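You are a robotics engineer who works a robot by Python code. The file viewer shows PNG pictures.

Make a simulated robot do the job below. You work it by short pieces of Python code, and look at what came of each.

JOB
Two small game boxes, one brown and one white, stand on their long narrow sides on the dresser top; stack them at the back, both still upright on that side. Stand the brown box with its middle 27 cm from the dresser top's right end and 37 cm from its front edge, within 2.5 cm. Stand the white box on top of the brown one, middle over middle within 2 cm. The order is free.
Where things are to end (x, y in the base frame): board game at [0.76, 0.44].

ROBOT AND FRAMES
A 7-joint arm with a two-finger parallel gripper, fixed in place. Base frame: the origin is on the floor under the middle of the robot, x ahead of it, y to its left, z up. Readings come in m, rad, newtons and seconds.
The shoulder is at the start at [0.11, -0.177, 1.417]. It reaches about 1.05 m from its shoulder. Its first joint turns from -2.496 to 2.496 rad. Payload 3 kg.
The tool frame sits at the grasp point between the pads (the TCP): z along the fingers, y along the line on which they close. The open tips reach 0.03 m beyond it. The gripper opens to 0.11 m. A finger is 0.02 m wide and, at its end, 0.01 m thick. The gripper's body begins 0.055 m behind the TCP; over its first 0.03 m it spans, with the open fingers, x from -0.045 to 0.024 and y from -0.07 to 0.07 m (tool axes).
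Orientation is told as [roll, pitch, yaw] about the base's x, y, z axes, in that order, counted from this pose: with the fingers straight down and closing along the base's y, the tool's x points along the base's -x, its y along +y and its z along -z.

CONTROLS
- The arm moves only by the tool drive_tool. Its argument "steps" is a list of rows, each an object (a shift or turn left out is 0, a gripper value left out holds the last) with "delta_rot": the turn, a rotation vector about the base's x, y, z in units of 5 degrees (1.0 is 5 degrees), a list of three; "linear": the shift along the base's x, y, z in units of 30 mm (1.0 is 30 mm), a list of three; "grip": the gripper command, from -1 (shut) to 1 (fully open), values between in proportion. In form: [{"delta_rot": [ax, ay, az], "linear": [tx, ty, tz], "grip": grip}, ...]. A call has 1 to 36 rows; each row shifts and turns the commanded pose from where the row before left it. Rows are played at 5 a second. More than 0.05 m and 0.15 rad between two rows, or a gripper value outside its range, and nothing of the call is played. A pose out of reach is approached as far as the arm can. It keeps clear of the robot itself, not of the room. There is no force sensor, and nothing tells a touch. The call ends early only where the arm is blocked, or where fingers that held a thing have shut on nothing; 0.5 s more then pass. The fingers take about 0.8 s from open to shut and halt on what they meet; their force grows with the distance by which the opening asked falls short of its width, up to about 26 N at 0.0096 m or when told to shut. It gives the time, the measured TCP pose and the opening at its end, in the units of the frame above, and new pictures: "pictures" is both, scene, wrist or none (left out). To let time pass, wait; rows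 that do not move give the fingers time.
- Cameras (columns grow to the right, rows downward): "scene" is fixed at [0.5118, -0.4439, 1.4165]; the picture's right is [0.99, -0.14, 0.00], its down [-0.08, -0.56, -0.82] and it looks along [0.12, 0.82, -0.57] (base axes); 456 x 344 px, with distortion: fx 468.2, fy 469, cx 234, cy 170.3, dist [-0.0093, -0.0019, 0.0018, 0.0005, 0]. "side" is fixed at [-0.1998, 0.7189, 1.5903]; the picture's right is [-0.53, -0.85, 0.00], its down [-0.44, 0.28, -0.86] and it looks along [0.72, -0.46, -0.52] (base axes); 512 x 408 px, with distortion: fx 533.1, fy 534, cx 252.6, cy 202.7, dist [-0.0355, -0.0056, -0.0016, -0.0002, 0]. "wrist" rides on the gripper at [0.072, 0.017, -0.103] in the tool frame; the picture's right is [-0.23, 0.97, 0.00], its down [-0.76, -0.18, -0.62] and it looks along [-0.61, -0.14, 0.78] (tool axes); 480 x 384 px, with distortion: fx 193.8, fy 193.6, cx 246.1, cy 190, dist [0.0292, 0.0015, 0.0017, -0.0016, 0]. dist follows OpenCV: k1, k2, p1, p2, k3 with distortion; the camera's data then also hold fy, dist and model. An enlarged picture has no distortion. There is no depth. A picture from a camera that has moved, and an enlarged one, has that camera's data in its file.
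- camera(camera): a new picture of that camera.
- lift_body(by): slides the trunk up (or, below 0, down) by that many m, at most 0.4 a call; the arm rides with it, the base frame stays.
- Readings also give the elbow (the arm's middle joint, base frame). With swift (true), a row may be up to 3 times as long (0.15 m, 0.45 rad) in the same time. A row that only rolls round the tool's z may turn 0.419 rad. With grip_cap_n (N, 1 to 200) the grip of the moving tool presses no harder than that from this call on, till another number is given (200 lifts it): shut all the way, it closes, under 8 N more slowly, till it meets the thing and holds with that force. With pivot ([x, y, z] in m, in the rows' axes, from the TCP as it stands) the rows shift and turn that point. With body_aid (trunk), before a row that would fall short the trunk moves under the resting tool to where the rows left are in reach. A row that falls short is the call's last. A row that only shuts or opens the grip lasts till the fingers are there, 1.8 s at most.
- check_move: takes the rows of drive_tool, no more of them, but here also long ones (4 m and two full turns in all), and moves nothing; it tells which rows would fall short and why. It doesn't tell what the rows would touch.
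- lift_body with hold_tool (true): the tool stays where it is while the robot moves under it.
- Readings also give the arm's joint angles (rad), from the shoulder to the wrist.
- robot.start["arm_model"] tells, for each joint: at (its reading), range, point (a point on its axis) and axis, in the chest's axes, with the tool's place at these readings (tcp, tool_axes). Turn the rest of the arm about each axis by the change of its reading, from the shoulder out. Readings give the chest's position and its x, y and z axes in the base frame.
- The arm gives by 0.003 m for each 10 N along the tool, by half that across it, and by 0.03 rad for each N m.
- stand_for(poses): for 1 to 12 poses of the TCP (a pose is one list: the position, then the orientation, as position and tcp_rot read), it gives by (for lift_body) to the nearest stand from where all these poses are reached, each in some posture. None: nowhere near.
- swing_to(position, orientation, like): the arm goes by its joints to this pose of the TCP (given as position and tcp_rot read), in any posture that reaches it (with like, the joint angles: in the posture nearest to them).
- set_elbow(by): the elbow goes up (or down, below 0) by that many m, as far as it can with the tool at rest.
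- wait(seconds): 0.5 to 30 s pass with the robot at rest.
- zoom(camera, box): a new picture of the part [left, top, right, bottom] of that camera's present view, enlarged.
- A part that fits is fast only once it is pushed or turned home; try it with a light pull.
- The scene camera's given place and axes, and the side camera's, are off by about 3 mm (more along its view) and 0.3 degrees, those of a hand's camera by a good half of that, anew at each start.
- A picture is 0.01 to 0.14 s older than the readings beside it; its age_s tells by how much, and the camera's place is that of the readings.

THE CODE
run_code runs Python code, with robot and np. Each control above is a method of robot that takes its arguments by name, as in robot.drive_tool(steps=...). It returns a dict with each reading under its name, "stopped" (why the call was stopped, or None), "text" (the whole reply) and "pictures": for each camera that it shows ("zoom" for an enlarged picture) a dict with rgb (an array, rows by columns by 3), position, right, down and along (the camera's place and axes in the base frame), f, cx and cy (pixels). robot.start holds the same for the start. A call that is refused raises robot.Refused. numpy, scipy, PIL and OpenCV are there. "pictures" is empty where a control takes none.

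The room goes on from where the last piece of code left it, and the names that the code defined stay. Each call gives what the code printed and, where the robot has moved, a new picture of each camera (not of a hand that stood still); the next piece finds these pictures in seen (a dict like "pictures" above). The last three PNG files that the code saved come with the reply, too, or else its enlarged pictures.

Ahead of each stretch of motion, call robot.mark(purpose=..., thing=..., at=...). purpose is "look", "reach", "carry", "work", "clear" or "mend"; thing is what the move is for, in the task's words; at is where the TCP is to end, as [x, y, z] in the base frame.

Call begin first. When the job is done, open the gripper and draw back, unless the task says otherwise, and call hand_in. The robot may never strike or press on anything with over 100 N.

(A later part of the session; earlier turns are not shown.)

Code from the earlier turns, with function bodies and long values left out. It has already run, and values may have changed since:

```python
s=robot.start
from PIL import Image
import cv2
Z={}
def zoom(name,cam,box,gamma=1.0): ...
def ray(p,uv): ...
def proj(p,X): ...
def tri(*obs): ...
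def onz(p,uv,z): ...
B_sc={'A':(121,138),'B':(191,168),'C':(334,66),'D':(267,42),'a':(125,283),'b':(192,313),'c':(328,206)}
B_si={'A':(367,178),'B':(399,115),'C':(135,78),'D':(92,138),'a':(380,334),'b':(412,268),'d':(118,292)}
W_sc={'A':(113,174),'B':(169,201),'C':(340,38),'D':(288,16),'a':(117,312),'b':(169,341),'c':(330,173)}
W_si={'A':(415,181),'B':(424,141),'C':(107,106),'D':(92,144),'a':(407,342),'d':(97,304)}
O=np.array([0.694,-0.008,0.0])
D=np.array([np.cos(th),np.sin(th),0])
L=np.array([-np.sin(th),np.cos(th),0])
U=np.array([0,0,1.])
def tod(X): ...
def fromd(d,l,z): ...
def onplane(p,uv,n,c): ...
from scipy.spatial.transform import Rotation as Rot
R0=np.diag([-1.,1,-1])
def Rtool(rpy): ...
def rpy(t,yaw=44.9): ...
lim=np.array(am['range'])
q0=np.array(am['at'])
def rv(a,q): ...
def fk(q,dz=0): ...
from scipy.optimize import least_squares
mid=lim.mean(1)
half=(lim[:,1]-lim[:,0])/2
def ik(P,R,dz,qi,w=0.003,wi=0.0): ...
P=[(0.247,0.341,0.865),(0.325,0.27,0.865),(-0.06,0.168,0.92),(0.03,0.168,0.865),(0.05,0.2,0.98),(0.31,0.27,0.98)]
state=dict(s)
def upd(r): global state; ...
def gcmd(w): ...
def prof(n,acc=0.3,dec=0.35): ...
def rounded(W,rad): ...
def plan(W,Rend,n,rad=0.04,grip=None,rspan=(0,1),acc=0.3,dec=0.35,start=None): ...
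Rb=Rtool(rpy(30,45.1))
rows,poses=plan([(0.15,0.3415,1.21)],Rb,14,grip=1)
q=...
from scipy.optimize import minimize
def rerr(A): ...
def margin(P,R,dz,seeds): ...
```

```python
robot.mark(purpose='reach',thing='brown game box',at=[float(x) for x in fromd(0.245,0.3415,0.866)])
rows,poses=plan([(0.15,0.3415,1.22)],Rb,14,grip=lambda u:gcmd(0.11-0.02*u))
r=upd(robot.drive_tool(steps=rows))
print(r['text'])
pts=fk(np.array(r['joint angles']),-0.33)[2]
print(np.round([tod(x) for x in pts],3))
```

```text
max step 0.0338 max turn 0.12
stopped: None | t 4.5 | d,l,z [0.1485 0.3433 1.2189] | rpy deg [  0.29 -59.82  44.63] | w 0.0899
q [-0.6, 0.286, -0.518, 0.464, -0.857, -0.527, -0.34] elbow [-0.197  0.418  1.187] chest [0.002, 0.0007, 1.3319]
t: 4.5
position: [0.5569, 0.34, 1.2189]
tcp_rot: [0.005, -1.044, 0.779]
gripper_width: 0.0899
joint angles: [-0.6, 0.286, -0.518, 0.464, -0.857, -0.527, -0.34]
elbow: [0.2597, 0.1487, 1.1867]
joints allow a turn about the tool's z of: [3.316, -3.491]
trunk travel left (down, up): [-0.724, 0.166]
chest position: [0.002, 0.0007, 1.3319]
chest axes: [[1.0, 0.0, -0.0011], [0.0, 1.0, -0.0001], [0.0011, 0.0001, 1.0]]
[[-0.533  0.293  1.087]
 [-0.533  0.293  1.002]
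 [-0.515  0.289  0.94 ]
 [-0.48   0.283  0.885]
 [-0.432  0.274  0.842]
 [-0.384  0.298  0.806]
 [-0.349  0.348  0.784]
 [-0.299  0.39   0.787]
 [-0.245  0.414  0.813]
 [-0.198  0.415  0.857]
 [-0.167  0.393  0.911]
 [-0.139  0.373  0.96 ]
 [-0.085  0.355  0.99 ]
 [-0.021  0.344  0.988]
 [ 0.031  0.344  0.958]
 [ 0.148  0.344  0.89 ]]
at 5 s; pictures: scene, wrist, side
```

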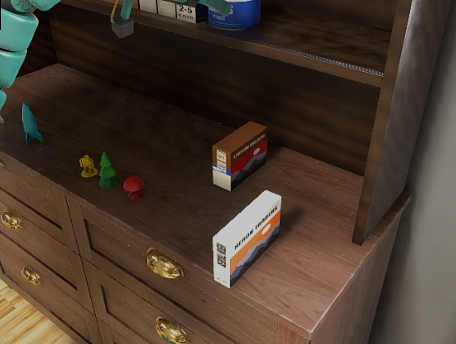

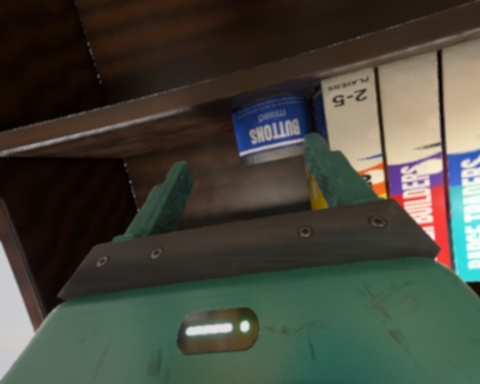

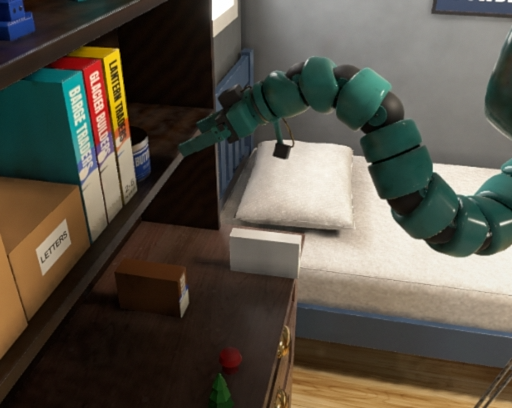

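```python
w1=seen['wrist'];sc1=seen['scene'];si1=seen['side']
for uv in [(0,157),(240,94),(479,39),(0,131),(240,68),(470,0)]: print(uv,tod(onplane(w1,uv,D,0.226)))
p=zoom('si_h','side',[170,50,320,170],0.6)
Rt=Rtool(state['tcp_rot']);Pt=np.array(state['position'])
im=cv2.resize(np.array(Image.open('si_h.png')),None,fx=2,fy=2,interpolation=cv2.INTER_CUBIC)
def line(im,p,A,B,col,k=2):
    X=np.linspace(A,B,20);uv=(proj(p,X)+0.5)*k-0.5
    cv2.polylines(im,[np.round(uv*16).astype(np.int32)],False,col,1,cv2.LINE_AA,4)
for x in [-0.06,-0.045,0,0.072,0.10]: line(im,p,Pt+Rt@[x,0,0.03],Pt+Rt@[x,0,-0.2],(255,255,0))
for z in [0.03,-0.055,-0.1,-0.135,-0.2]: line(im,p,Pt+Rt@[-0.06,0,z],Pt+Rt@[0.1,0,z],(255,0,0))
Image.fromarray(im).save('si_h.png')
```

```text
(0, 157) [0.226  0.0632 1.1467]
(240, 94) [0.226  0.3455 1.1415]
(479, 39) [0.226  0.5434 1.1497]
(0, 131) [0.226  0.0755 1.1201]
(240, 68) [0.226  0.3504 1.1189]
(470, 0) [0.226  0.5375 1.12  ]
si_h (410, 512, 3) {'position': array([-0.1998,  0.7189,  1.5903]), 'right': array([-0.5326, -0.8464,  0.    ]), 'down': array([-0.4385,  0.2759, -0.8553]), 'along': array([ 0.7239, -0.4555, -0.5181]), 'f': 1814.7, 'cx': 281.7, 'cy': 520.3, 'age_s': 0.106}
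at 5 s; pictures: si_h.png
```

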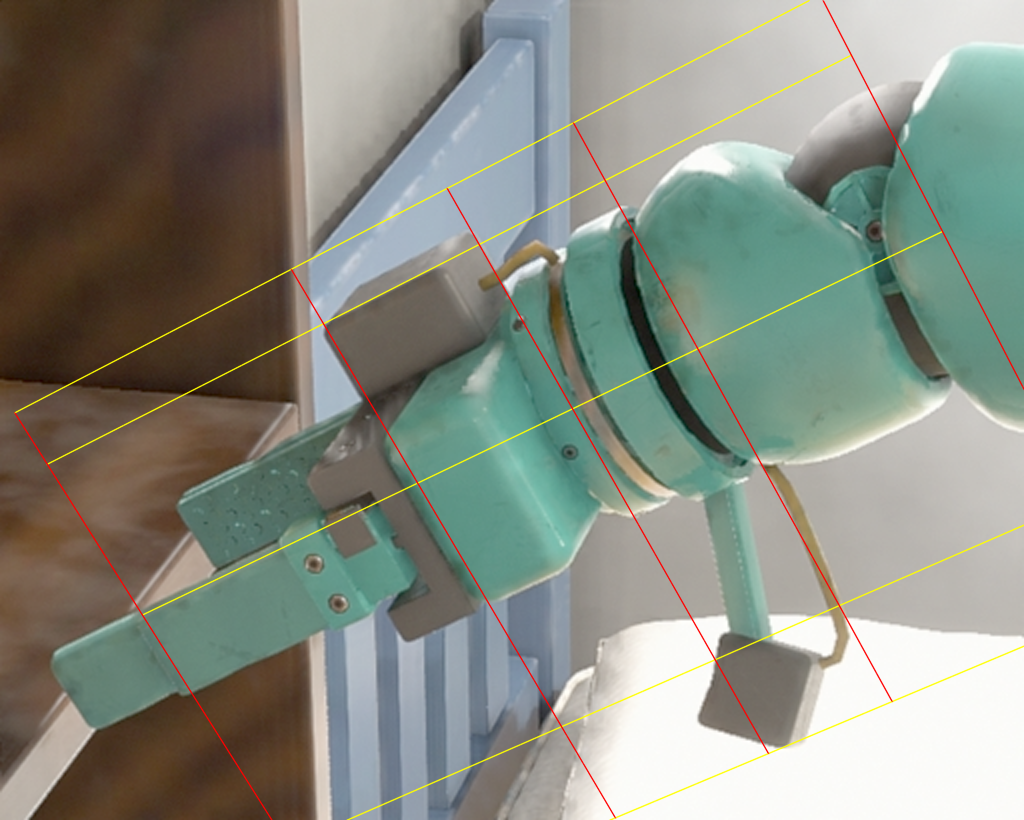

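```python
r=upd(robot.lift_body(by=-0.33))
p=zoom('w_b','wrist',[140,40,380,232],0.6)
```

```text
stopped: None | t 8.9 | d,l,z [0.1486 0.3439 0.8903] | rpy deg [  0.29 -59.76  44.58] | w 0.0899
q [-0.6, 0.288, -0.52, 0.464, -0.86, -0.527, -0.34] elbow [-0.196  0.414  0.86 ] chest [0.0005, 0.0008, 1.0016]
w_b (384, 480, 3) {'position': array([0.4551, 0.2643, 0.8797]), 'right': array([-0.6068,  0.7698,  0.1979]), 'down': array([ 0.0148, -0.2379,  0.9712]), 'along': array([0.7947, 0.5922, 0.1329]), 'f': 391.4, 'cx': 212.1, 'cy': 299.2, 'age_s': 0.042}
at 9 s; pictures: scene, wrist, side, w_b.png
```

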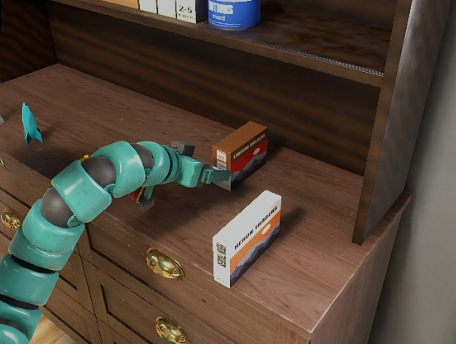

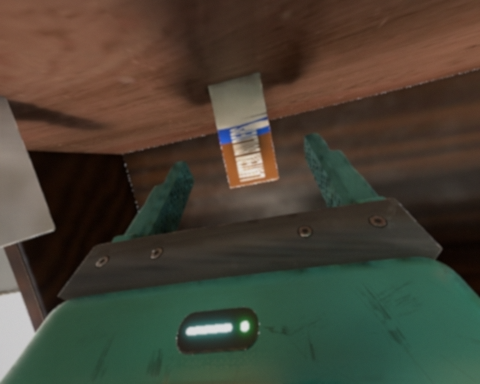

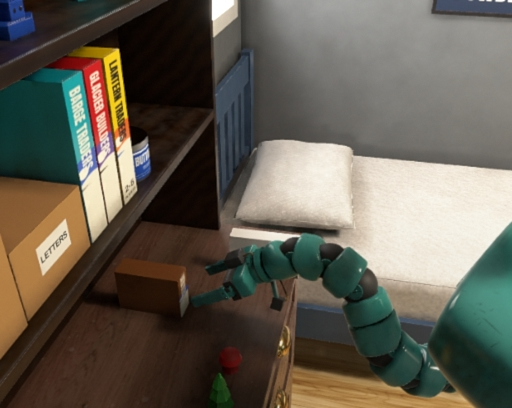

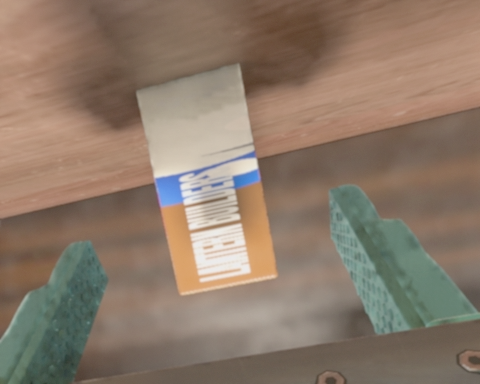

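```python
w2=seen['wrist']
B_w={'a':(240,64),'b':(137,91),'A':(276,277),'B':(180,295)}
for k in B_w:
    X,e=tri((Z['w_b'],B_w[k]),(Z['sc_b'],B_sc[k]),(Z['si_b'],B_si[k]))
    print(k,tod(X),round(e,4),tod(onplane(Z['w_b'],B_w[k],D,0.2125)))
print('back corner',tod(tri((w2,(123,154)),(Z['si_s'],(134,361)))[0]))
print('white D',tod(tri((w2,(55,231)),(Z['si_w'],W_si['D']),(Z['sc_w'],W_sc['D']))[0]),tod(onplane(w2,(55,231),D,0.1516)),tod(onplane(w2,(7,99),D,0.1516)))
p=zoom('si_k','side',[60,200,200,312],0.5)
p=zoom('sc_k','scene',[330,140,430,216],0.6)
p=zoom('si_f','side',[170,240,270,320],0.6)
Rt=Rtool(state['tcp_rot']);Pt=np.array(state['position'])
im=cv2.resize(np.array(Image.open('si_f.png')),None,fx=2,fy=2,interpolation=cv2.INTER_CUBIC)
def boxl(im,p,c,R,h,col,k=2):
    for ax in range(3):
        o=[i for i in range(3) if i!=ax]
        for s1 in (-1,1):
            for s2 in (-1,1):
                v=np.zeros(3);v[o[0]]=s1*h[o[0]];v[o[1]]=s2*h[o[1]];a=v.copy();b=v.copy();a[ax]=-h[ax];b[ax]=h[ax]
                line(im,p,c+R@a,c+R@b,col,k)
for sg in (-1,1): boxl(im,p,Pt+Rt@[0,sg*0.05,0],Rt,[0.01,0.005,0.03],(255,255,0))
Image.fromarray(im).save('si_f.png')
```

```text
a [0.2126 0.3668 0.8013] 0.0025 [0.2125 0.3677 0.8033]
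b [0.2128 0.318  0.8012] 0.0023 [0.2125 0.3192 0.8031]
A [0.2118 0.3661 0.8993] 0.0016 [0.2125 0.3667 0.9004]
B [0.2124 0.3179 0.899 ] 0.0025 [0.2125 0.3188 0.9004]
back corner [0.4387 0.0432 0.8048]
white D [0.1519 0.1897 0.9   ] [0.1516 0.1923 0.9014] [0.1516 0.1934 0.8048]
si_k (410, 512, 3) {'position': array([-0.1998,  0.7189,  1.5903]), 'right': array([-0.5326, -0.8464,  0.    ]), 'down': array([-0.4385,  0.2759, -0.8553]), 'along': array([ 0.7239, -0.4555, -0.5181]), 'f': 1931.4, 'cx': 702.5, 'cy': 10.1, 'age_s': 0.118}
sc_k (347, 456, 3) {'position': array([ 0.5118, -0.4439,  1.4165]), 'right': array([ 0.99  , -0.1409,  0.    ]), 'down': array([-0.0798, -0.5608, -0.8241]), 'along': array([ 0.1162,  0.8159, -0.5664]), 'f': 2130.0, 'cx': -436.9, 'cy': 139.0, 'age_s': 0.088}
si_f (410, 512, 3) {'position': array([-0.1998,  0.7189,  1.5903]), 'right': array([-0.5326, -0.8464,  0.    ]), 'down': array([-0.4385,  0.2759, -0.8553]), 'along': array([ 0.7239, -0.4555, -0.5181]), 'f': 2719.7, 'cx': 422.9, 'cy': -190.3, 'age_s': 0.118}
at 9 s; pictures: si_k.png, sc_k.png, si_f.png
```

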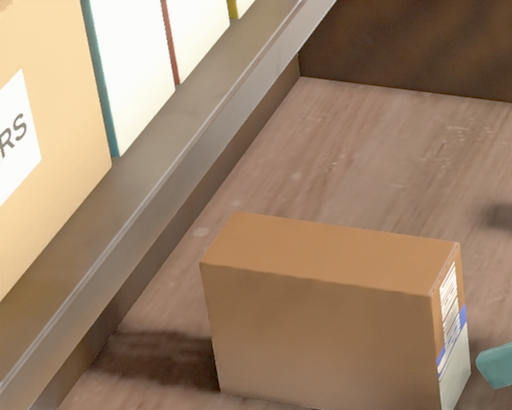

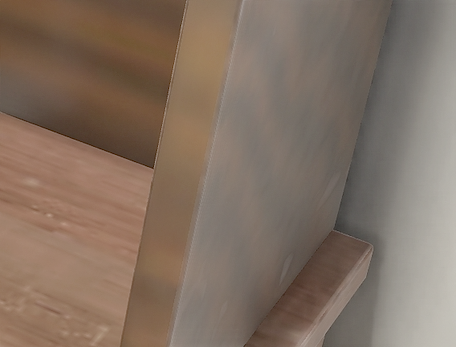

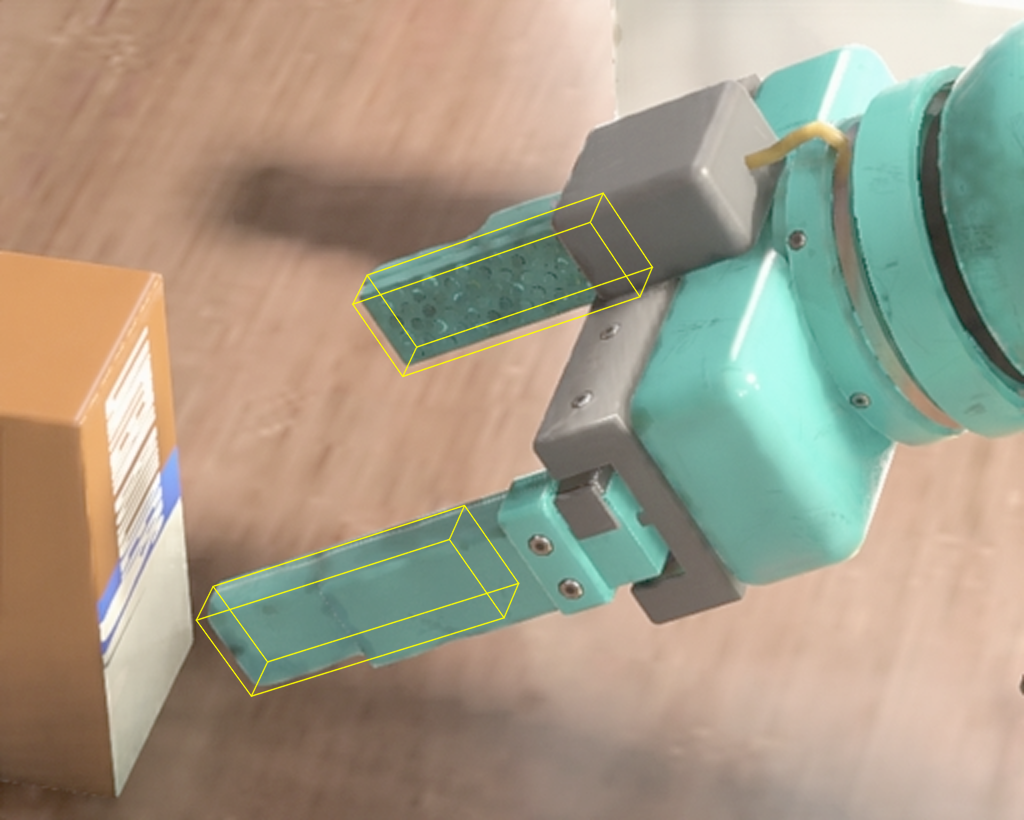

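```python
for uv in [(300,76),(200,215),(117,330),(58,409)]: print('back si',tod(onz(Z['si_k'],uv,0.8005)))
for uv in [(0,111),(153,168),(332,230),(373,246)]: print('back sc',tod(onz(Z['sc_k'],uv,0.8005)))
robot.mark(purpose='reach',thing='brown game box',at=[float(x) for x in fromd(0.245,0.3425,0.866)])
rows,poses=plan([(0.245,0.3425,0.866)],Rb,7,grip=gcmd(0.09))
print(robot.check_move(steps=rows)['text'])
r=upd(robot.drive_tool(steps=rows+[{'grip':-1}]))
```

```text
back si [0.4434 0.0349 0.8005]
back si [0.4411 0.2094 0.8005]
back si [0.4397 0.3291 0.8005]
back si [0.4399 0.4015 0.8005]
back sc [0.4365 0.193  0.8005]
back sc [0.4364 0.1079 0.8005]
back sc [0.4399 0.0175 0.8005]
back sc [ 0.4392 -0.0027  0.8005]
max step 0.0186 max turn 0.001
every row is in reach
stopped: None | t 12.0 | d,l,z [0.2432 0.3425 0.8662] | rpy deg [ -0.63 -60.22  45.78] | w 0.0495
q [-0.367, 0.349, -0.469, 0.305, -0.599, -0.436, -0.019] elbow [-0.139  0.345  0.861] chest [0.0007, 0.0009, 1.0017]
at 12 s; pictures: scene, wrist, side
```

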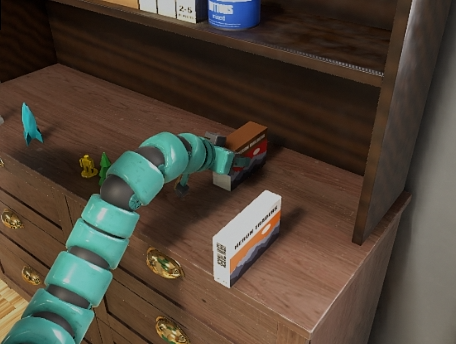

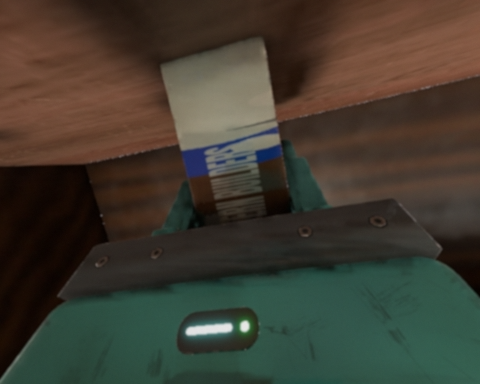

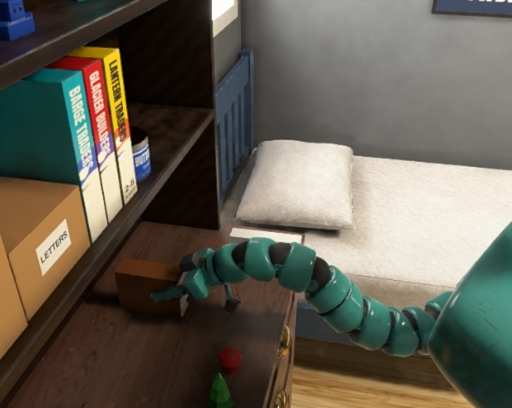

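```python
Pg=np.array(state['position']);Rg=Rtool(state['tcp_rot'])
RD=np.stack([D,L,U],1)
hb=np.array([0.0695,0.0245,0.049]);cb=fromd(0.282,0.3425,0.8495)
cb_t=Rg.T@(cb-Pg);Rb_t=Rg.T@RD
robot.mark(purpose='carry',thing='brown game box',at=[float(x) for x in fromd(0.322,0.27,0.866)])
rows,poses=plan([(0.246,0.340,0.890),(0.317,0.274,0.890),(0.322,0.27,0.874)],None,11,rad=0.025)
c=robot.check_move(steps=rows)['text'];print(c)
if 'every row' in c:
    r=upd(robot.drive_tool(steps=rows))
def show(name,cam,box,items,gamma=0.6):
    r=robot.zoom(camera=cam,box=box);p=r['pictures']['zoom'];Z[name]=p
    im=cv2.resize((255*(p['rgb']/255.)**gamma).astype(np.uint8),None,fx=2,fy=2,interpolation=cv2.INTER_CUBIC)
    for c,R,h in items: boxl(im,p,c,R,h,(255,255,0))
    Image.fromarray(im).save(name+'.png')
Pt=np.array(state['position']);Rt=Rtool(state['tcp_rot'])
it=[(Pt+Rt@cb_t,Rt@Rb_t,hb)]
show('a','scene',[235,105,345,190],it)
show('b','side',[95,215,205,303],it)
```

```text
max step 0.0151 max turn 0.0
every row is in reach
stopped: None | t 15.0 | d,l,z [0.3223 0.2688 0.8738] | rpy deg [ -0.63 -60.16  45.66] | w 0.0495
q [-0.272, 0.482, -0.34, 0.14, -0.215, -0.33, 0.124] elbow [-0.086  0.25   0.923] chest [0.0016, 0.0002, 1.0016]
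at 15 s; pictures: scene, wrist, side, a.png, b.png
```

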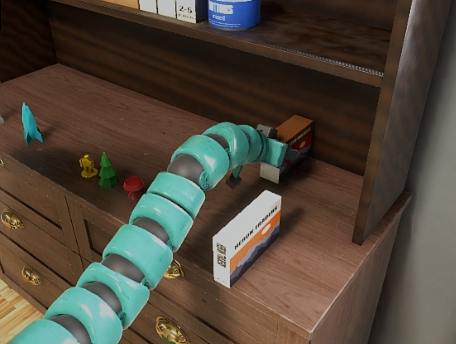

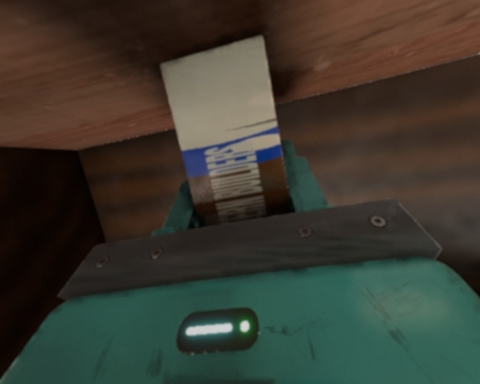

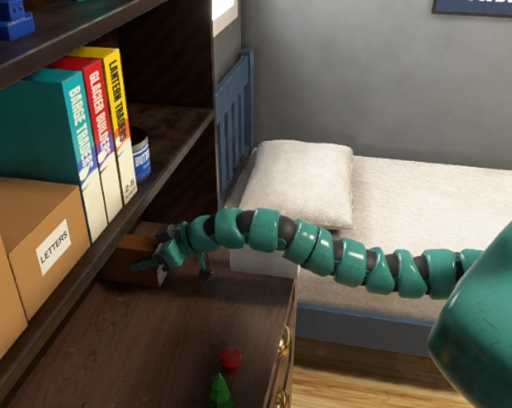

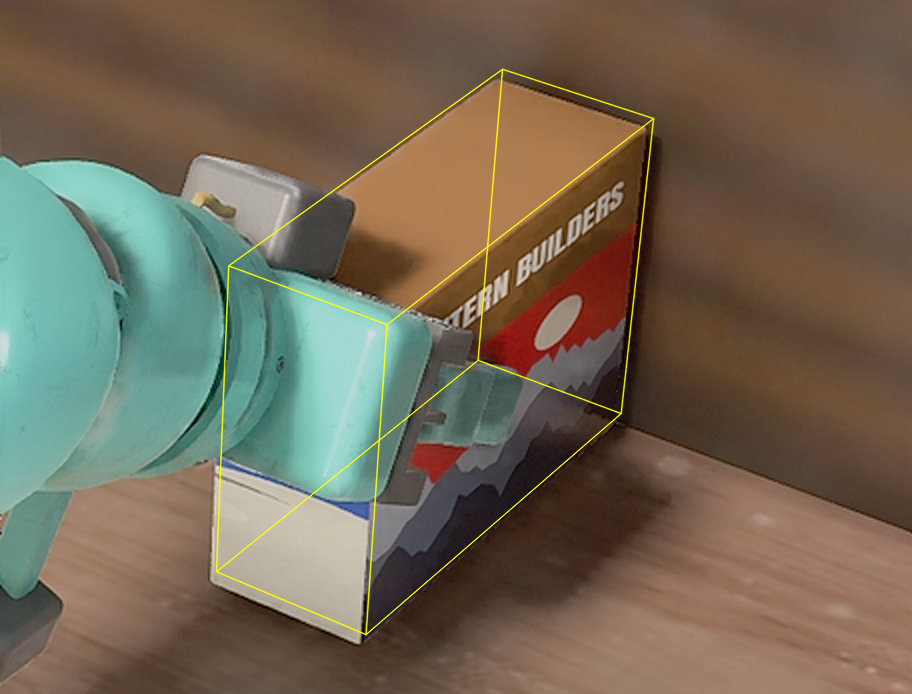

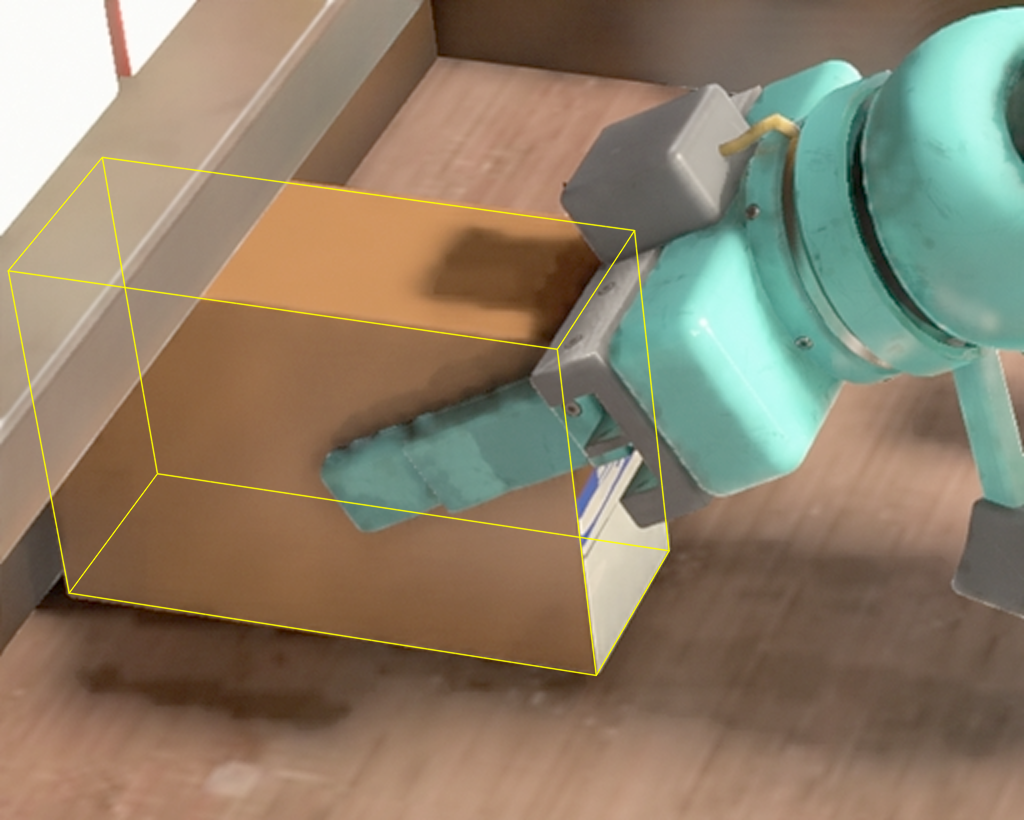

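```python
rows,poses=plan([(0.3223,0.270,0.8657)],None,3)
r=upd(robot.drive_tool(steps=rows))
robot.mark(purpose='clear',thing='brown game box',at=[float(x) for x in fromd(0.24,0.27,0.915)])
r=upd(robot.drive_tool(steps=[{'grip':gcmd(0.08)}]))
Rw=Rtool(rpy(30,46.2))
rows,poses=plan([(0.225,0.27,0.925),(0.10,0.185,0.965),(0.045,0.171,0.94)],Rw,14,rad=0.05,rspan=(0.3,1))
print(robot.check_move(steps=rows)['text'])
rows2,poses2=plan([(0.026,0.170,0.867)],Rw,6,start=poses[-1])
print(robot.check_move(steps=rows+rows2)['text'])
rows3,poses3=plan([(0.03,0.170,0.90),(0.15,0.255,0.99),(0.305,0.27,0.985)],Rb,14,start=poses2[-1])
print(robot.check_move(steps=rows+rows2+rows3)['text'])
```

```text
max step 0.0036 max turn 0.0
stopped: None | t 15.9 | d,l,z [0.3235 0.2702 0.8664] | rpy deg [ -0.63 -60.16  45.66] | w 0.0495
q [-0.278, 0.48, -0.337, 0.136, -0.22, -0.323, 0.127] elbow [-0.085  0.249  0.916] chest [0.0016, 0.0002, 1.0017]
stopped: None | t 16.7 | d,l,z [0.3235 0.2705 0.8664] | rpy deg [ -0.52 -60.22  45.61] | w 0.0795
q [-0.278, 0.48, -0.337, 0.136, -0.22, -0.323, 0.129] elbow [-0.087  0.249  0.916] chest [0.0015, 0.0001, 1.0017]
max step 0.0304 max turn 0.003
every row is in reach
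max step 0.0165 max turn 0.0
every row is in reach
max step 0.033 max turn 0.002
every row is in reach
at 17 s; pictures: scene, wrist, side
```

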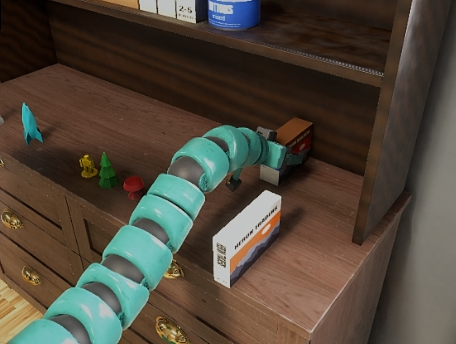

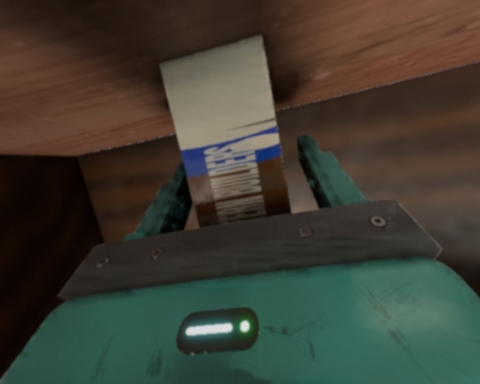

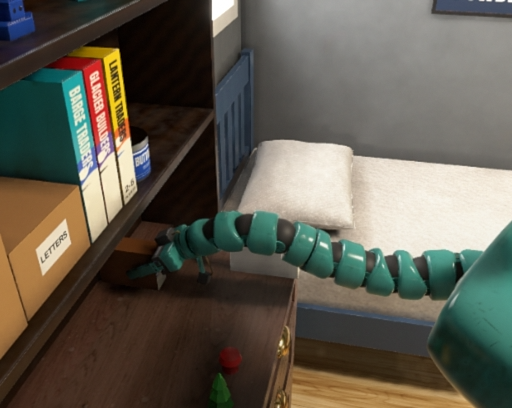

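```python
def grid(lo,hi,n=5): return np.array(np.meshgrid(*[np.linspace(a,b,n) for a,b in zip(lo,hi)])).reshape(3,-1).T
def handpts(w):
    ang=np.linspace(0,2*np.pi,16)
    return {'fing':np.vstack([grid([-.011,w/2,-.055],[.011,w/2+.015,.03]),grid([-.011,-w/2-.015,-.055],[.011,-w/2,.03])]),
            'body':np.vstack([grid([-.024,-.07,-.1],[.024,.07,-.055],9),grid([-.047,-.02,-.1],[0,.02,-.055])]),
            'cam':grid([.055,-.005,-.135],[.102,.042,-.09]),
            'wrist':np.array([[.043*np.cos(a),.043*np.sin(a),z] for a in ang for z in np.linspace(-.23,-.1,14)])}
obs={'white':([-.007,.152,.8],[.153,.191,.9]),'brown':([.292,.245,.8],[.432,.295,.899]),'shelf':([.226,0,1.115],[.44,1.1,1.137]),'top':([0,0,.5],[.44,1.1,.801]),'side':([.226,.017,.8],[.44,.037,1.6]),'mush':([.05,.45,.8],[.10,.5,.85])}
def clear(poses,w):
    out={}
    for P_,R_ in poses:
        for hn,hp in handpts(w).items():
            X=(hp@R_.T+P_-O)@RD
            for on,(lo,hi) in obs.items():
                dd=np.linalg.norm(np.maximum(0,np.maximum(np.array(lo)-X,X-np.array(hi))),axis=1).min()
                out[hn,on]=min(out.get((hn,on),9),round(float(dd),3))
    return {k:v for k,v in out.items() if v<0.045}
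rows,poses=plan([(0.225,0.27,0.925),(0.09,0.185,0.965),(0.035,0.171,0.938)],Rw,14,rad=0.05,rspan=(0.3,1))
cl=clear(poses,0.08);print(cl)
c=robot.check_move(steps=rows)['text'];print(c)
if 'every row' in c and min(v for k,v in cl.items() if k[1]!='brown')>0.01:
    robot.mark(purpose='reach',thing='white game box',at=[float(x) for x in fromd(0.026,0.170,0.867)])
    r=upd(robot.drive_tool(steps=rows))
    zoom('w_w','wrist',[120,0,360,192],0.8)
    zoom('sc_b2','scene',[240,105,350,190],0.6)
    zoom('si_b2','side',[90,220,190,300],0.6)
```

```text
max step 0.0313 max turn 0.003
{('fing', 'white'): 0.024, ('fing', 'brown'): 0.014, ('fing', 'top'): 0.044, ('body', 'white'): 0.032, ('body', 'brown'): 0.017, ('cam', 'white'): 0.014, ('cam', 'top'): 0.024}
every row is in reach
stopped: None | t 19.9 | d,l,z [0.0354 0.1704 0.9385] | rpy deg [  0.11 -60.05  46.01] | w 0.0795
q [-0.436, 0.319, -0.576, 0.607, -0.993, -0.688, -0.897] elbow [-0.21   0.333  0.921] chest [0.0012, -0.0003, 1.0024]
w_w (384, 480, 3) {'position': array([0.4996, 0.0616, 0.9271]), 'right': array([-0.6239,  0.7561,  0.1978]), 'down': array([ 0.0186, -0.2386,  0.9709]), 'along': array([0.7813, 0.6094, 0.1348]), 'f': 391.9, 'cx': 251.2, 'cy': 377.9, 'age_s': 0.042}
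sc_b2 (347, 456, 3) {'position': array([ 0.5118, -0.4439,  1.4165]), 'right': array([ 0.99  , -0.1409,  0.    ]), 'down': array([-0.0798, -0.5608, -0.8241]), 'along': array([ 0.1162,  0.8159, -0.5664]), 'f': 1910.5, 'cx': -21.2, 'cy': 266.6, 'age_s': 0.121}
si_b2 (410, 512, 3) {'position': array([-0.1998,  0.7189,  1.5903]), 'right': array([-0.5326, -0.8464,  0.    ]), 'down': array([-0.4385,  0.2759, -0.8553]), 'along': array([ 0.7239, -0.4555, -0.5181]), 'f': 2707.8, 'cx': 830.0, 'cy': -87.3, 'age_s': 0.085}
at 20 s; pictures: scene, wrist, side, w_w.png, sc_b2.png, si_b2.png
```

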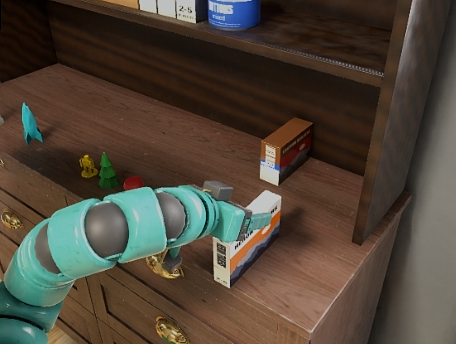

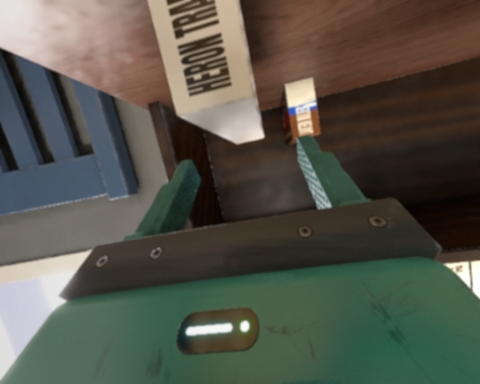

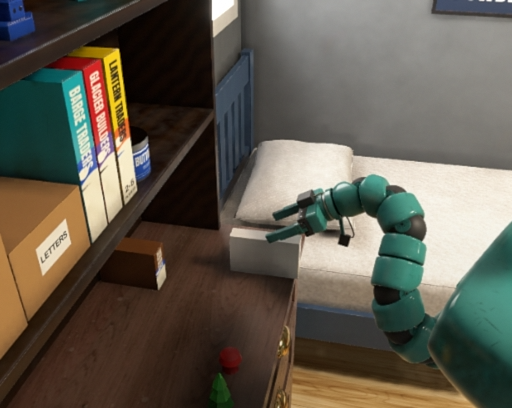

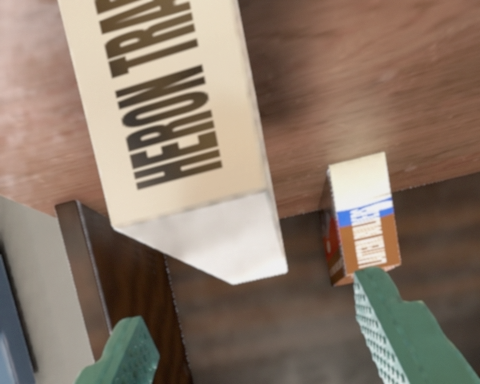

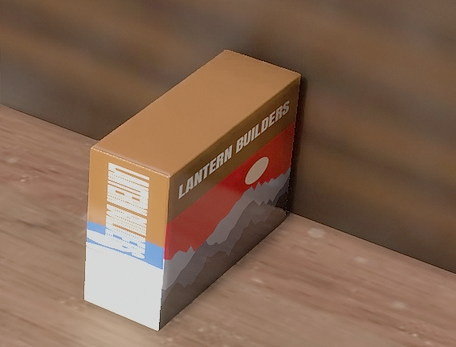

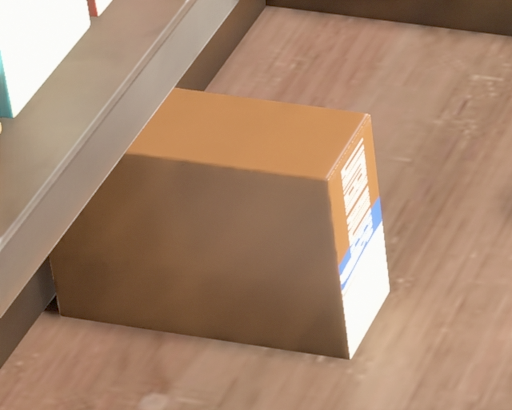

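```python
B2sc={'A':(90,147),'B':(169,177),'a':(84,300),'b':(159,331)}
B2si={'A':(328,181),'B':(369,114),'a':(349,359),'b':(389,290)}
for k in B2sc: print('brown',k,tod(tri((Z['sc_b2'],B2sc[k]),(Z['si_b2'],B2si[k]))[0]))
print('rear foot',tod(onz(Z['si_b2'],(60,315),0.8005)),'panel',tod(onz(Z['si_b2'],(42,312),0.8005)))
print('rear foot',tod(onz(Z['sc_b2'],(286,218),0.8005)),'panel',tod(onz(Z['sc_b2'],(293,213),0.8005)))
W_w={'A':(271,191),'B':(113,229),'C':(233,285),'D':(287,272)}
for k in W_w:
    X,e=tri((Z['w_w'],W_w[k]),(Z['sc_w'],W_sc[k]),(Z['si_w'],W_si[k]))
    print('white',k,tod(X),round(e,4),tod(onplane(Z['w_w'],W_w[k],D,tod(X)[0])))
rows,poses=plan([(0.027,0.170,0.867)],Rw,6)
print(clear(poses,0.08));print(robot.check_move(steps=rows)['text'])
```

```text
brown A [0.2926 0.2948 0.8978]
brown B [0.293  0.2455 0.8978]
brown a [0.2925 0.2944 0.7991]
brown b [0.2927 0.2452 0.7992]
rear foot [0.4323 0.295  0.8005] panel [0.4412 0.2949 0.8005]
rear foot [0.4289 0.2447 0.8005] panel [0.4362 0.2441 0.8005]
white A [-0.007   0.1864  0.9009] 0.0031 [-0.007   0.1878  0.9027]
white B [-0.0058  0.1526  0.9008] 0.0027 [-0.0058  0.1542  0.9022]
white C [0.1524 0.1564 0.9004] 0.0032 [0.1524 0.1576 0.9023]
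white D [0.1513 0.1898 0.9002] 0.0026 [0.1513 0.1908 0.9017]
max step 0.0157 max turn 0.0
{('fing', 'white'): 0.018, ('fing', 'top'): 0.041, ('body', 'white'): 0.009}
every row is in reach
at 20 s; pictures: scene, wrist, side
```

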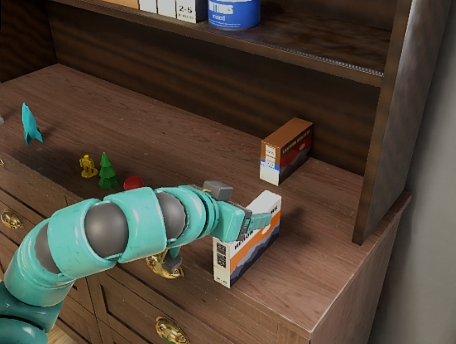

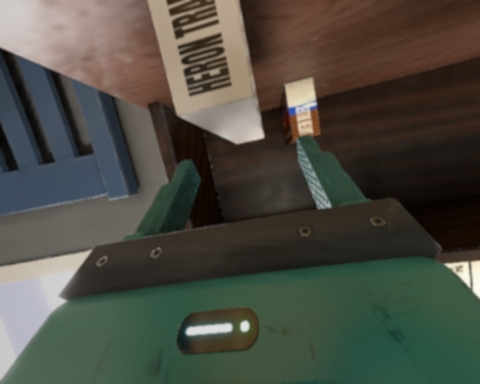

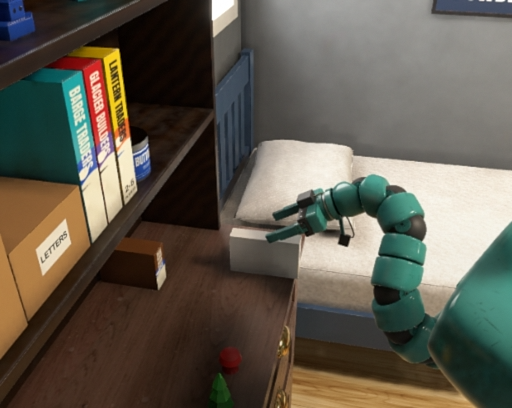

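```python
robot.mark(purpose='reach',thing='white game box',at=[float(x) for x in fromd(0.027,0.1705,0.867)])
rows,poses=plan([(0.027,0.1705,0.867)],Rw,6)
r=upd(robot.drive_tool(steps=rows))
err=np.linalg.norm(np.array(r['position'])-poses[-1][0]);ang=Rot.from_matrix(Rtool(r['tcp_rot'])@Rw.T).magnitude();print(err,ang)
if r['stopped'] is None and err<0.004 and ang<0.02:
    r=upd(robot.drive_tool(steps=[{'grip':-1}]))
```

```text
max step 0.0157 max turn 0.0
stopped: None | t 21.6 | d,l,z [0.0257 0.1713 0.8663] | rpy deg [  0.   -60.05  46.01] | w 0.0795
q [-0.506, 0.253, -0.565, 0.641, -0.923, -0.656, -0.988] elbow [-0.227  0.349  0.872] chest [0.0011, -0.0004, 1.0024]
0.0016649637312354192 0.003437099400411323
stopped: None | t 22.7 | d,l,z [0.0277 0.1702 0.8664] | rpy deg [  0.29 -59.87  45.84] | w 0.0349
q [-0.503, 0.253, -0.567, 0.641, -0.923, -0.654, -0.983] elbow [-0.227  0.349  0.872] chest [0.0011, -0.0003, 1.0024]
at 23 s; pictures: scene, wrist, side
```

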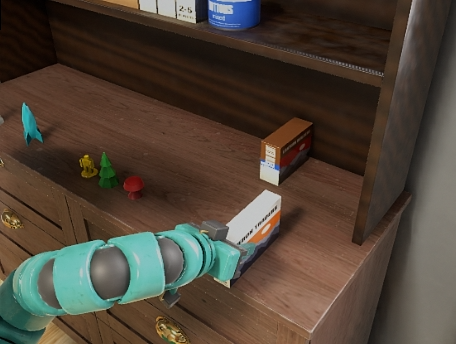

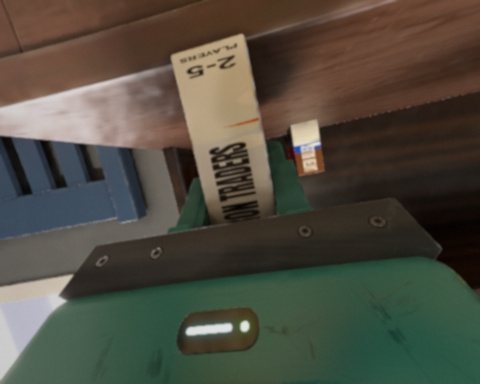

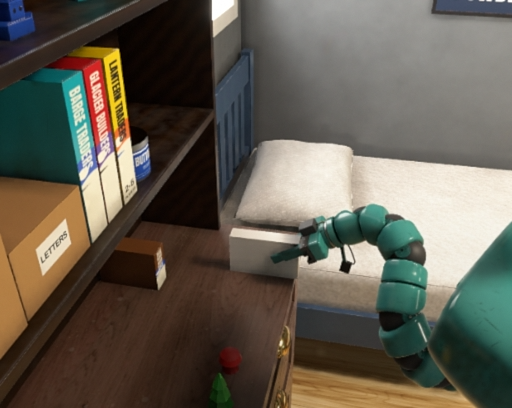

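```python
Pg=fromd(0.027,0.1705,0.8664);Rg=Rtool(state['tcp_rot'])
Rwb=Rot.from_euler('z',1.2,degrees=True).as_matrix()@RD
hw=np.array([0.0795,0.0172,0.049]);cw=fromd(0.0727,0.1714,0.8495)
cw_t=Rg.T@(cw-Pg);Rw_t=Rg.T@Rwb
wg=seen['wrist']
Rend=Rot.from_euler('z',-1.0,degrees=True).as_matrix()@Rg
rows,poses=plan([(0.037,0.173,0.905),(0.12,0.24,0.986),(0.22,0.27,0.986),(0.304,0.27,0.979)],Rend,18,rad=0.035,rspan=(0.15,0.8),dec=0.45)
obs.pop('white',None)
print(clear(poses,0.035))
m=9
for P_,R_ in poses:
    X=((grid(-hw,hw,17)@Rw_t.T+cw_t)@R_.T+P_-O)@RD
    lo,hi=obs['brown'];m=min(m,np.linalg.norm(np.maximum(0,np.maximum(np.array(lo)-X,X-np.array(hi))),axis=1).min())
print('white to brown',m)
c=robot.check_move(steps=rows)['text'];print(c)
if 'every row' in c and m>0.01:
    robot.mark(purpose='carry',thing='white game box',at=[float(x) for x in fromd(0.308,0.27,0.965)])
    r=upd(robot.drive_tool(steps=rows))
    Pt=np.array(state['position']);Rt=Rtool(state['tcp_rot'])
    it=[(Pt+Rt@cw_t,Rt@Rw_t,hw),(fromd(0.3625,0.2705,0.8495),RD,hb)]
    show('a','scene',[215,60,375,190],it)
    show('b','side',[70,170,220,295],it)
```

```text
max step 0.0272 max turn 0.002
{('body', 'shelf'): 0.044, ('wrist', 'shelf'): 0.037}
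white to brown 0.014100000000000001
every row is in reach
stopped: None | t 26.8 | d,l,z [0.3039 0.2704 0.9792] | rpy deg [  0.   -59.87  45.44] | w 0.0349
q [-0.276, 0.543, -0.326, 0.157, -0.108, -0.403, 0.138] elbow [-0.091  0.242  0.994] chest [0.0017, 0.0005, 0.9981]
at 27 s; pictures: scene, wrist, side, a.png, b.png
```

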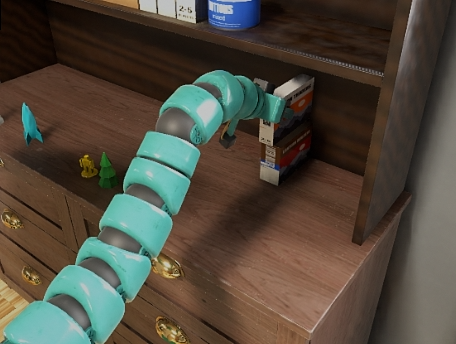

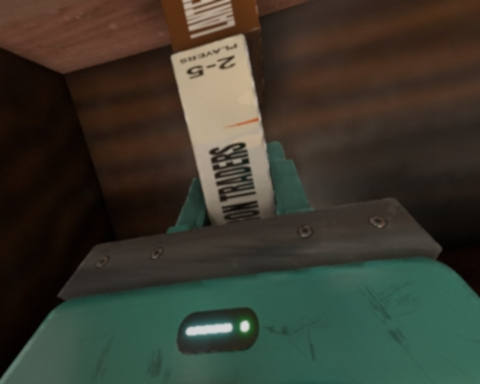

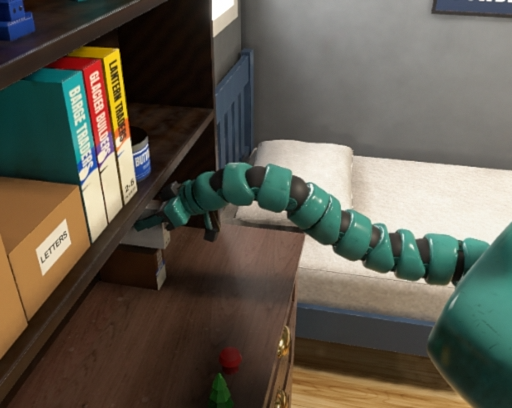

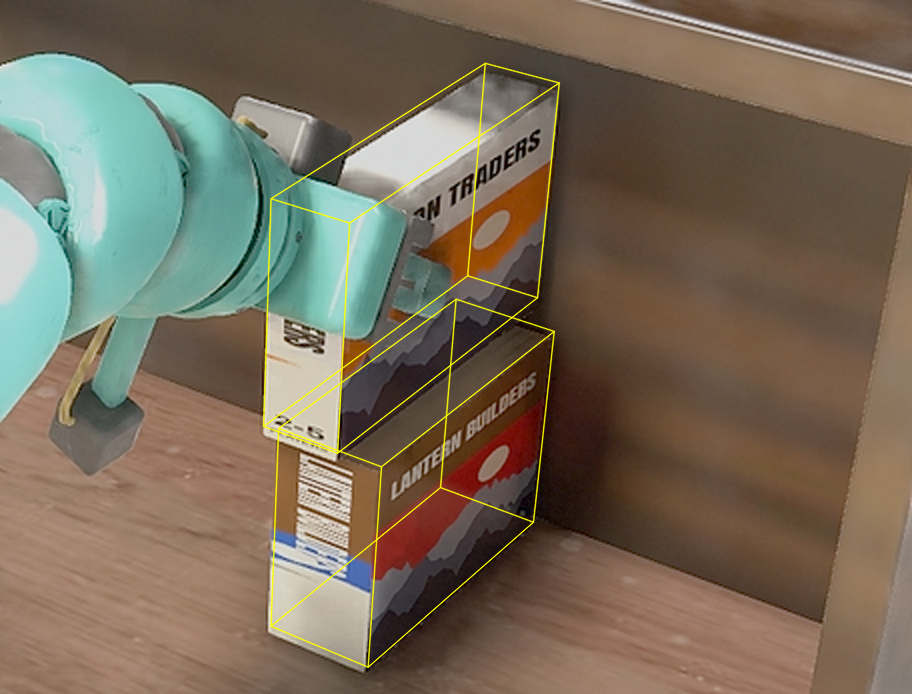

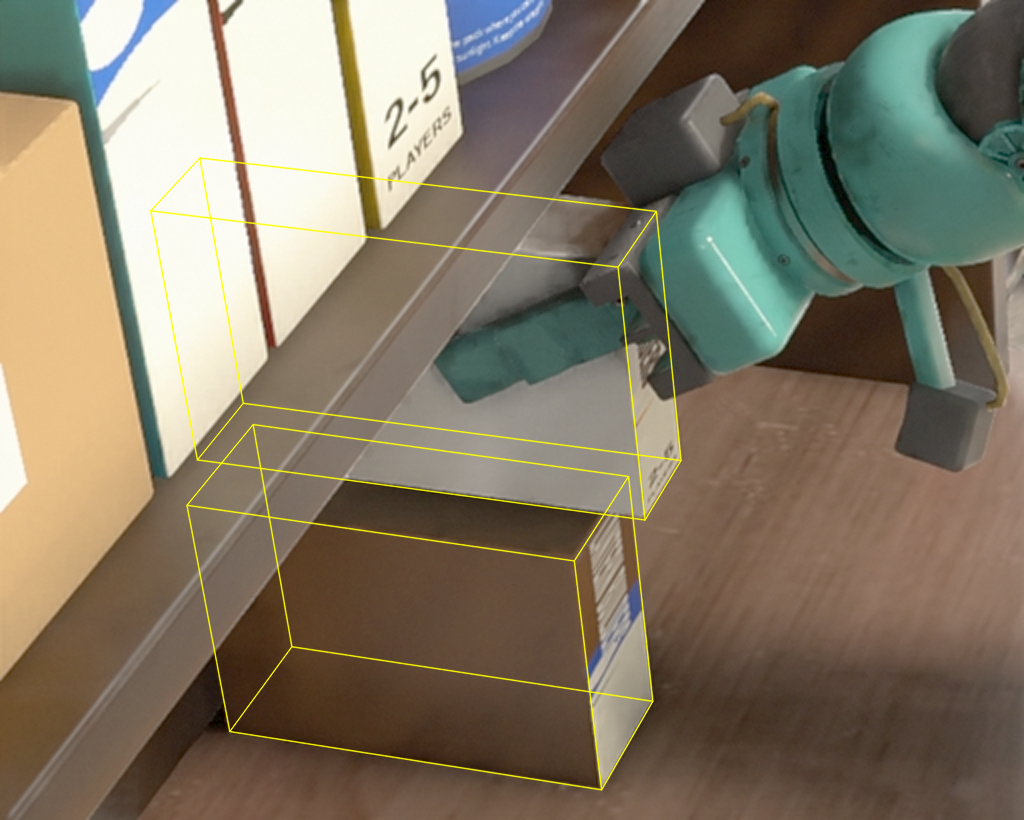

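```python
rows,poses=plan([(0.3083,0.2702,0.973),(0.3085,0.2702,0.9640)],None,5,rad=0.005,dec=0.6)
r=upd(robot.drive_tool(steps=rows))
zoom('sc_3','scene',[235,65,355,190],0.6)
zoom('si_3','side',[105,215,195,295],0.6)
zoom('w_3','wrist',[140,0,300,128],0.6)
```

```text
max step 0.0047 max turn 0.0
stopped: None | t 28.0 | d,l,z [0.3073 0.2697 0.9669] | rpy deg [  0.11 -59.99  45.15] | w 0.0349
q [-0.278, 0.538, -0.326, 0.152, -0.119, -0.393, 0.138] elbow [-0.087  0.245  0.984] chest [0.0015, -0.0001, 0.9975]
sc_3 (347, 456, 3) {'position': array([ 0.5118, -0.4439,  1.4165]), 'right': array([ 0.99  , -0.1409,  0.    ]), 'down': array([-0.0798, -0.5608, -0.8241]), 'along': array([ 0.1162,  0.8159, -0.5664]), 'f': 1299.0, 'cx': 58.4, 'cy': 292.3, 'age_s': 0.093}
si_3 (410, 512, 3) {'position': array([-0.1998,  0.7189,  1.5903]), 'right': array([-0.5326, -0.8464,  0.    ]), 'down': array([-0.4385,  0.2759, -0.8553]), 'along': array([ 0.7239, -0.4555, -0.5181]), 'f': 2716.9, 'cx': 780.5, 'cy': -62.6, 'age_s': 0.057}
w_3 (384, 480, 3) {'position': array([0.6193, 0.3241, 0.9558]), 'right': array([-0.6123,  0.7651,  0.1991]), 'down': array([ 0.0166, -0.2393,  0.9708]), 'along': array([0.7904, 0.5976, 0.1339]), 'f': 587.0, 'cx': 316.9, 'cy': 566.1, 'age_s': 0.047}
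at 28 s; pictures: scene, wrist, side, sc_3.png, si_3.png, w_3.png
```

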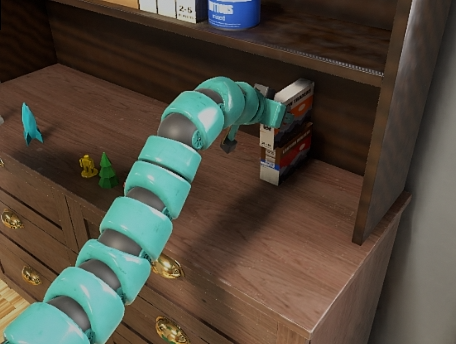

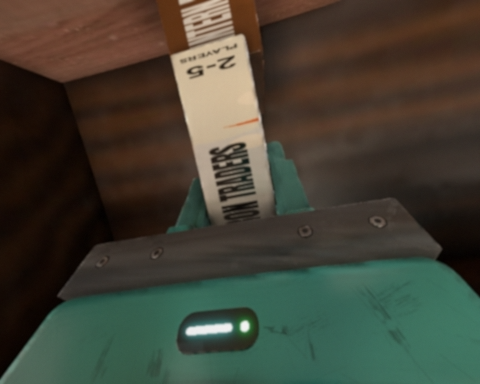

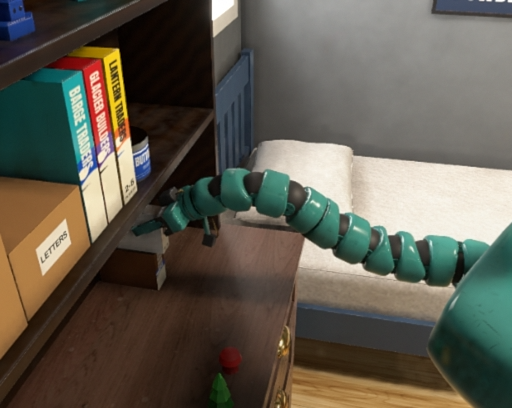

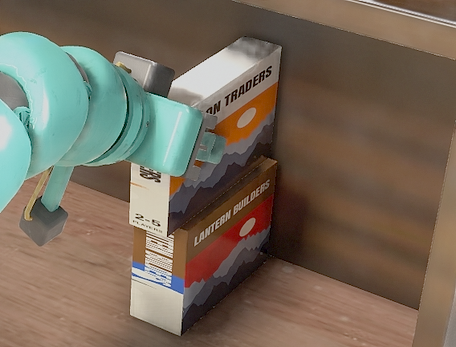

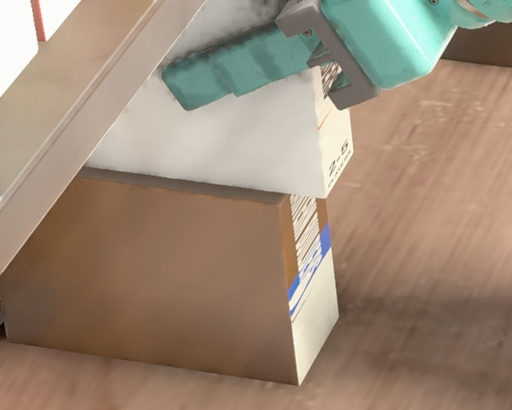

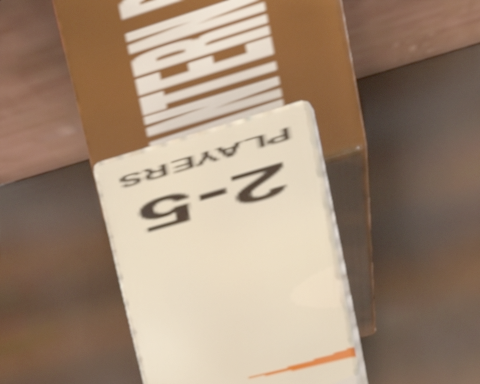

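```python
for n,o in [('white a',[('sc_3',(129,222)),('si_3',(325,197)),('w_3',(310,99))]),
            ('white b',[('sc_3',(167,237)),('si_3',(353,152)),('w_3',(93,164))]),
            ('brown A',[('si_3',(278,203)),('w_3',(366,146))]),
            ('brown a',[('sc_3',(130,314)),('si_3',(299,385))])]:
    X,e=tri(*[(Z[a],b) for a,b in o]);print(n,tod(X),round(e,4))
print(tod(onplane(Z['w_3'],(310,99),D,0.274)),tod(onplane(Z['w_3'],(93,164),D,0.274)),tod(onplane(Z['w_3'],(366,146),D,0.2926)),tod(onplane(Z['w_3'],(377,332),D,0.432)))
print('white c',tod(onplane(Z['sc_3'],(272,152),D,0.432)),'brown C',tod(onplane(Z['sc_3'],(278,161),D,0.431)))
```

```text
white a [0.274  0.2872 0.9007] 0.0022
white b [0.2747 0.253  0.9   ] 0.0024
brown A [0.2922 0.2956 0.9014] 0.0002
brown a [0.2922 0.2945 0.7998] 0.0014
[0.274  0.2878 0.9022] [0.274  0.2543 0.9023] [0.2926 0.2957 0.901 ] [0.432  0.2968 0.9005]
white c [0.432  0.2525 0.902 ] brown C [0.431  0.2457 0.8962]
at 28 s; pictures: none, as the robot has not moved
```

```python
p=zoom('sc_4','scene',[255,100,331,158],0.5)
im=Image.open('sc_4.png');im.resize((im.width*2,im.height*2),Image.LANCZOS).save('sc_4.png')
```

```text
sc_4 (347, 456, 3) {'position': array([ 0.5118, -0.4439,  1.4165]), 'right': array([ 0.99  , -0.1409,  0.    ]), 'down': array([-0.0798, -0.5608, -0.8241]), 'along': array([ 0.1162,  0.8159, -0.5664]), 'f': 2796.3, 'cx': -124.9, 'cy': 419.9, 'age_s': 0.093}
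at 28 s; pictures: sc_4.png
```

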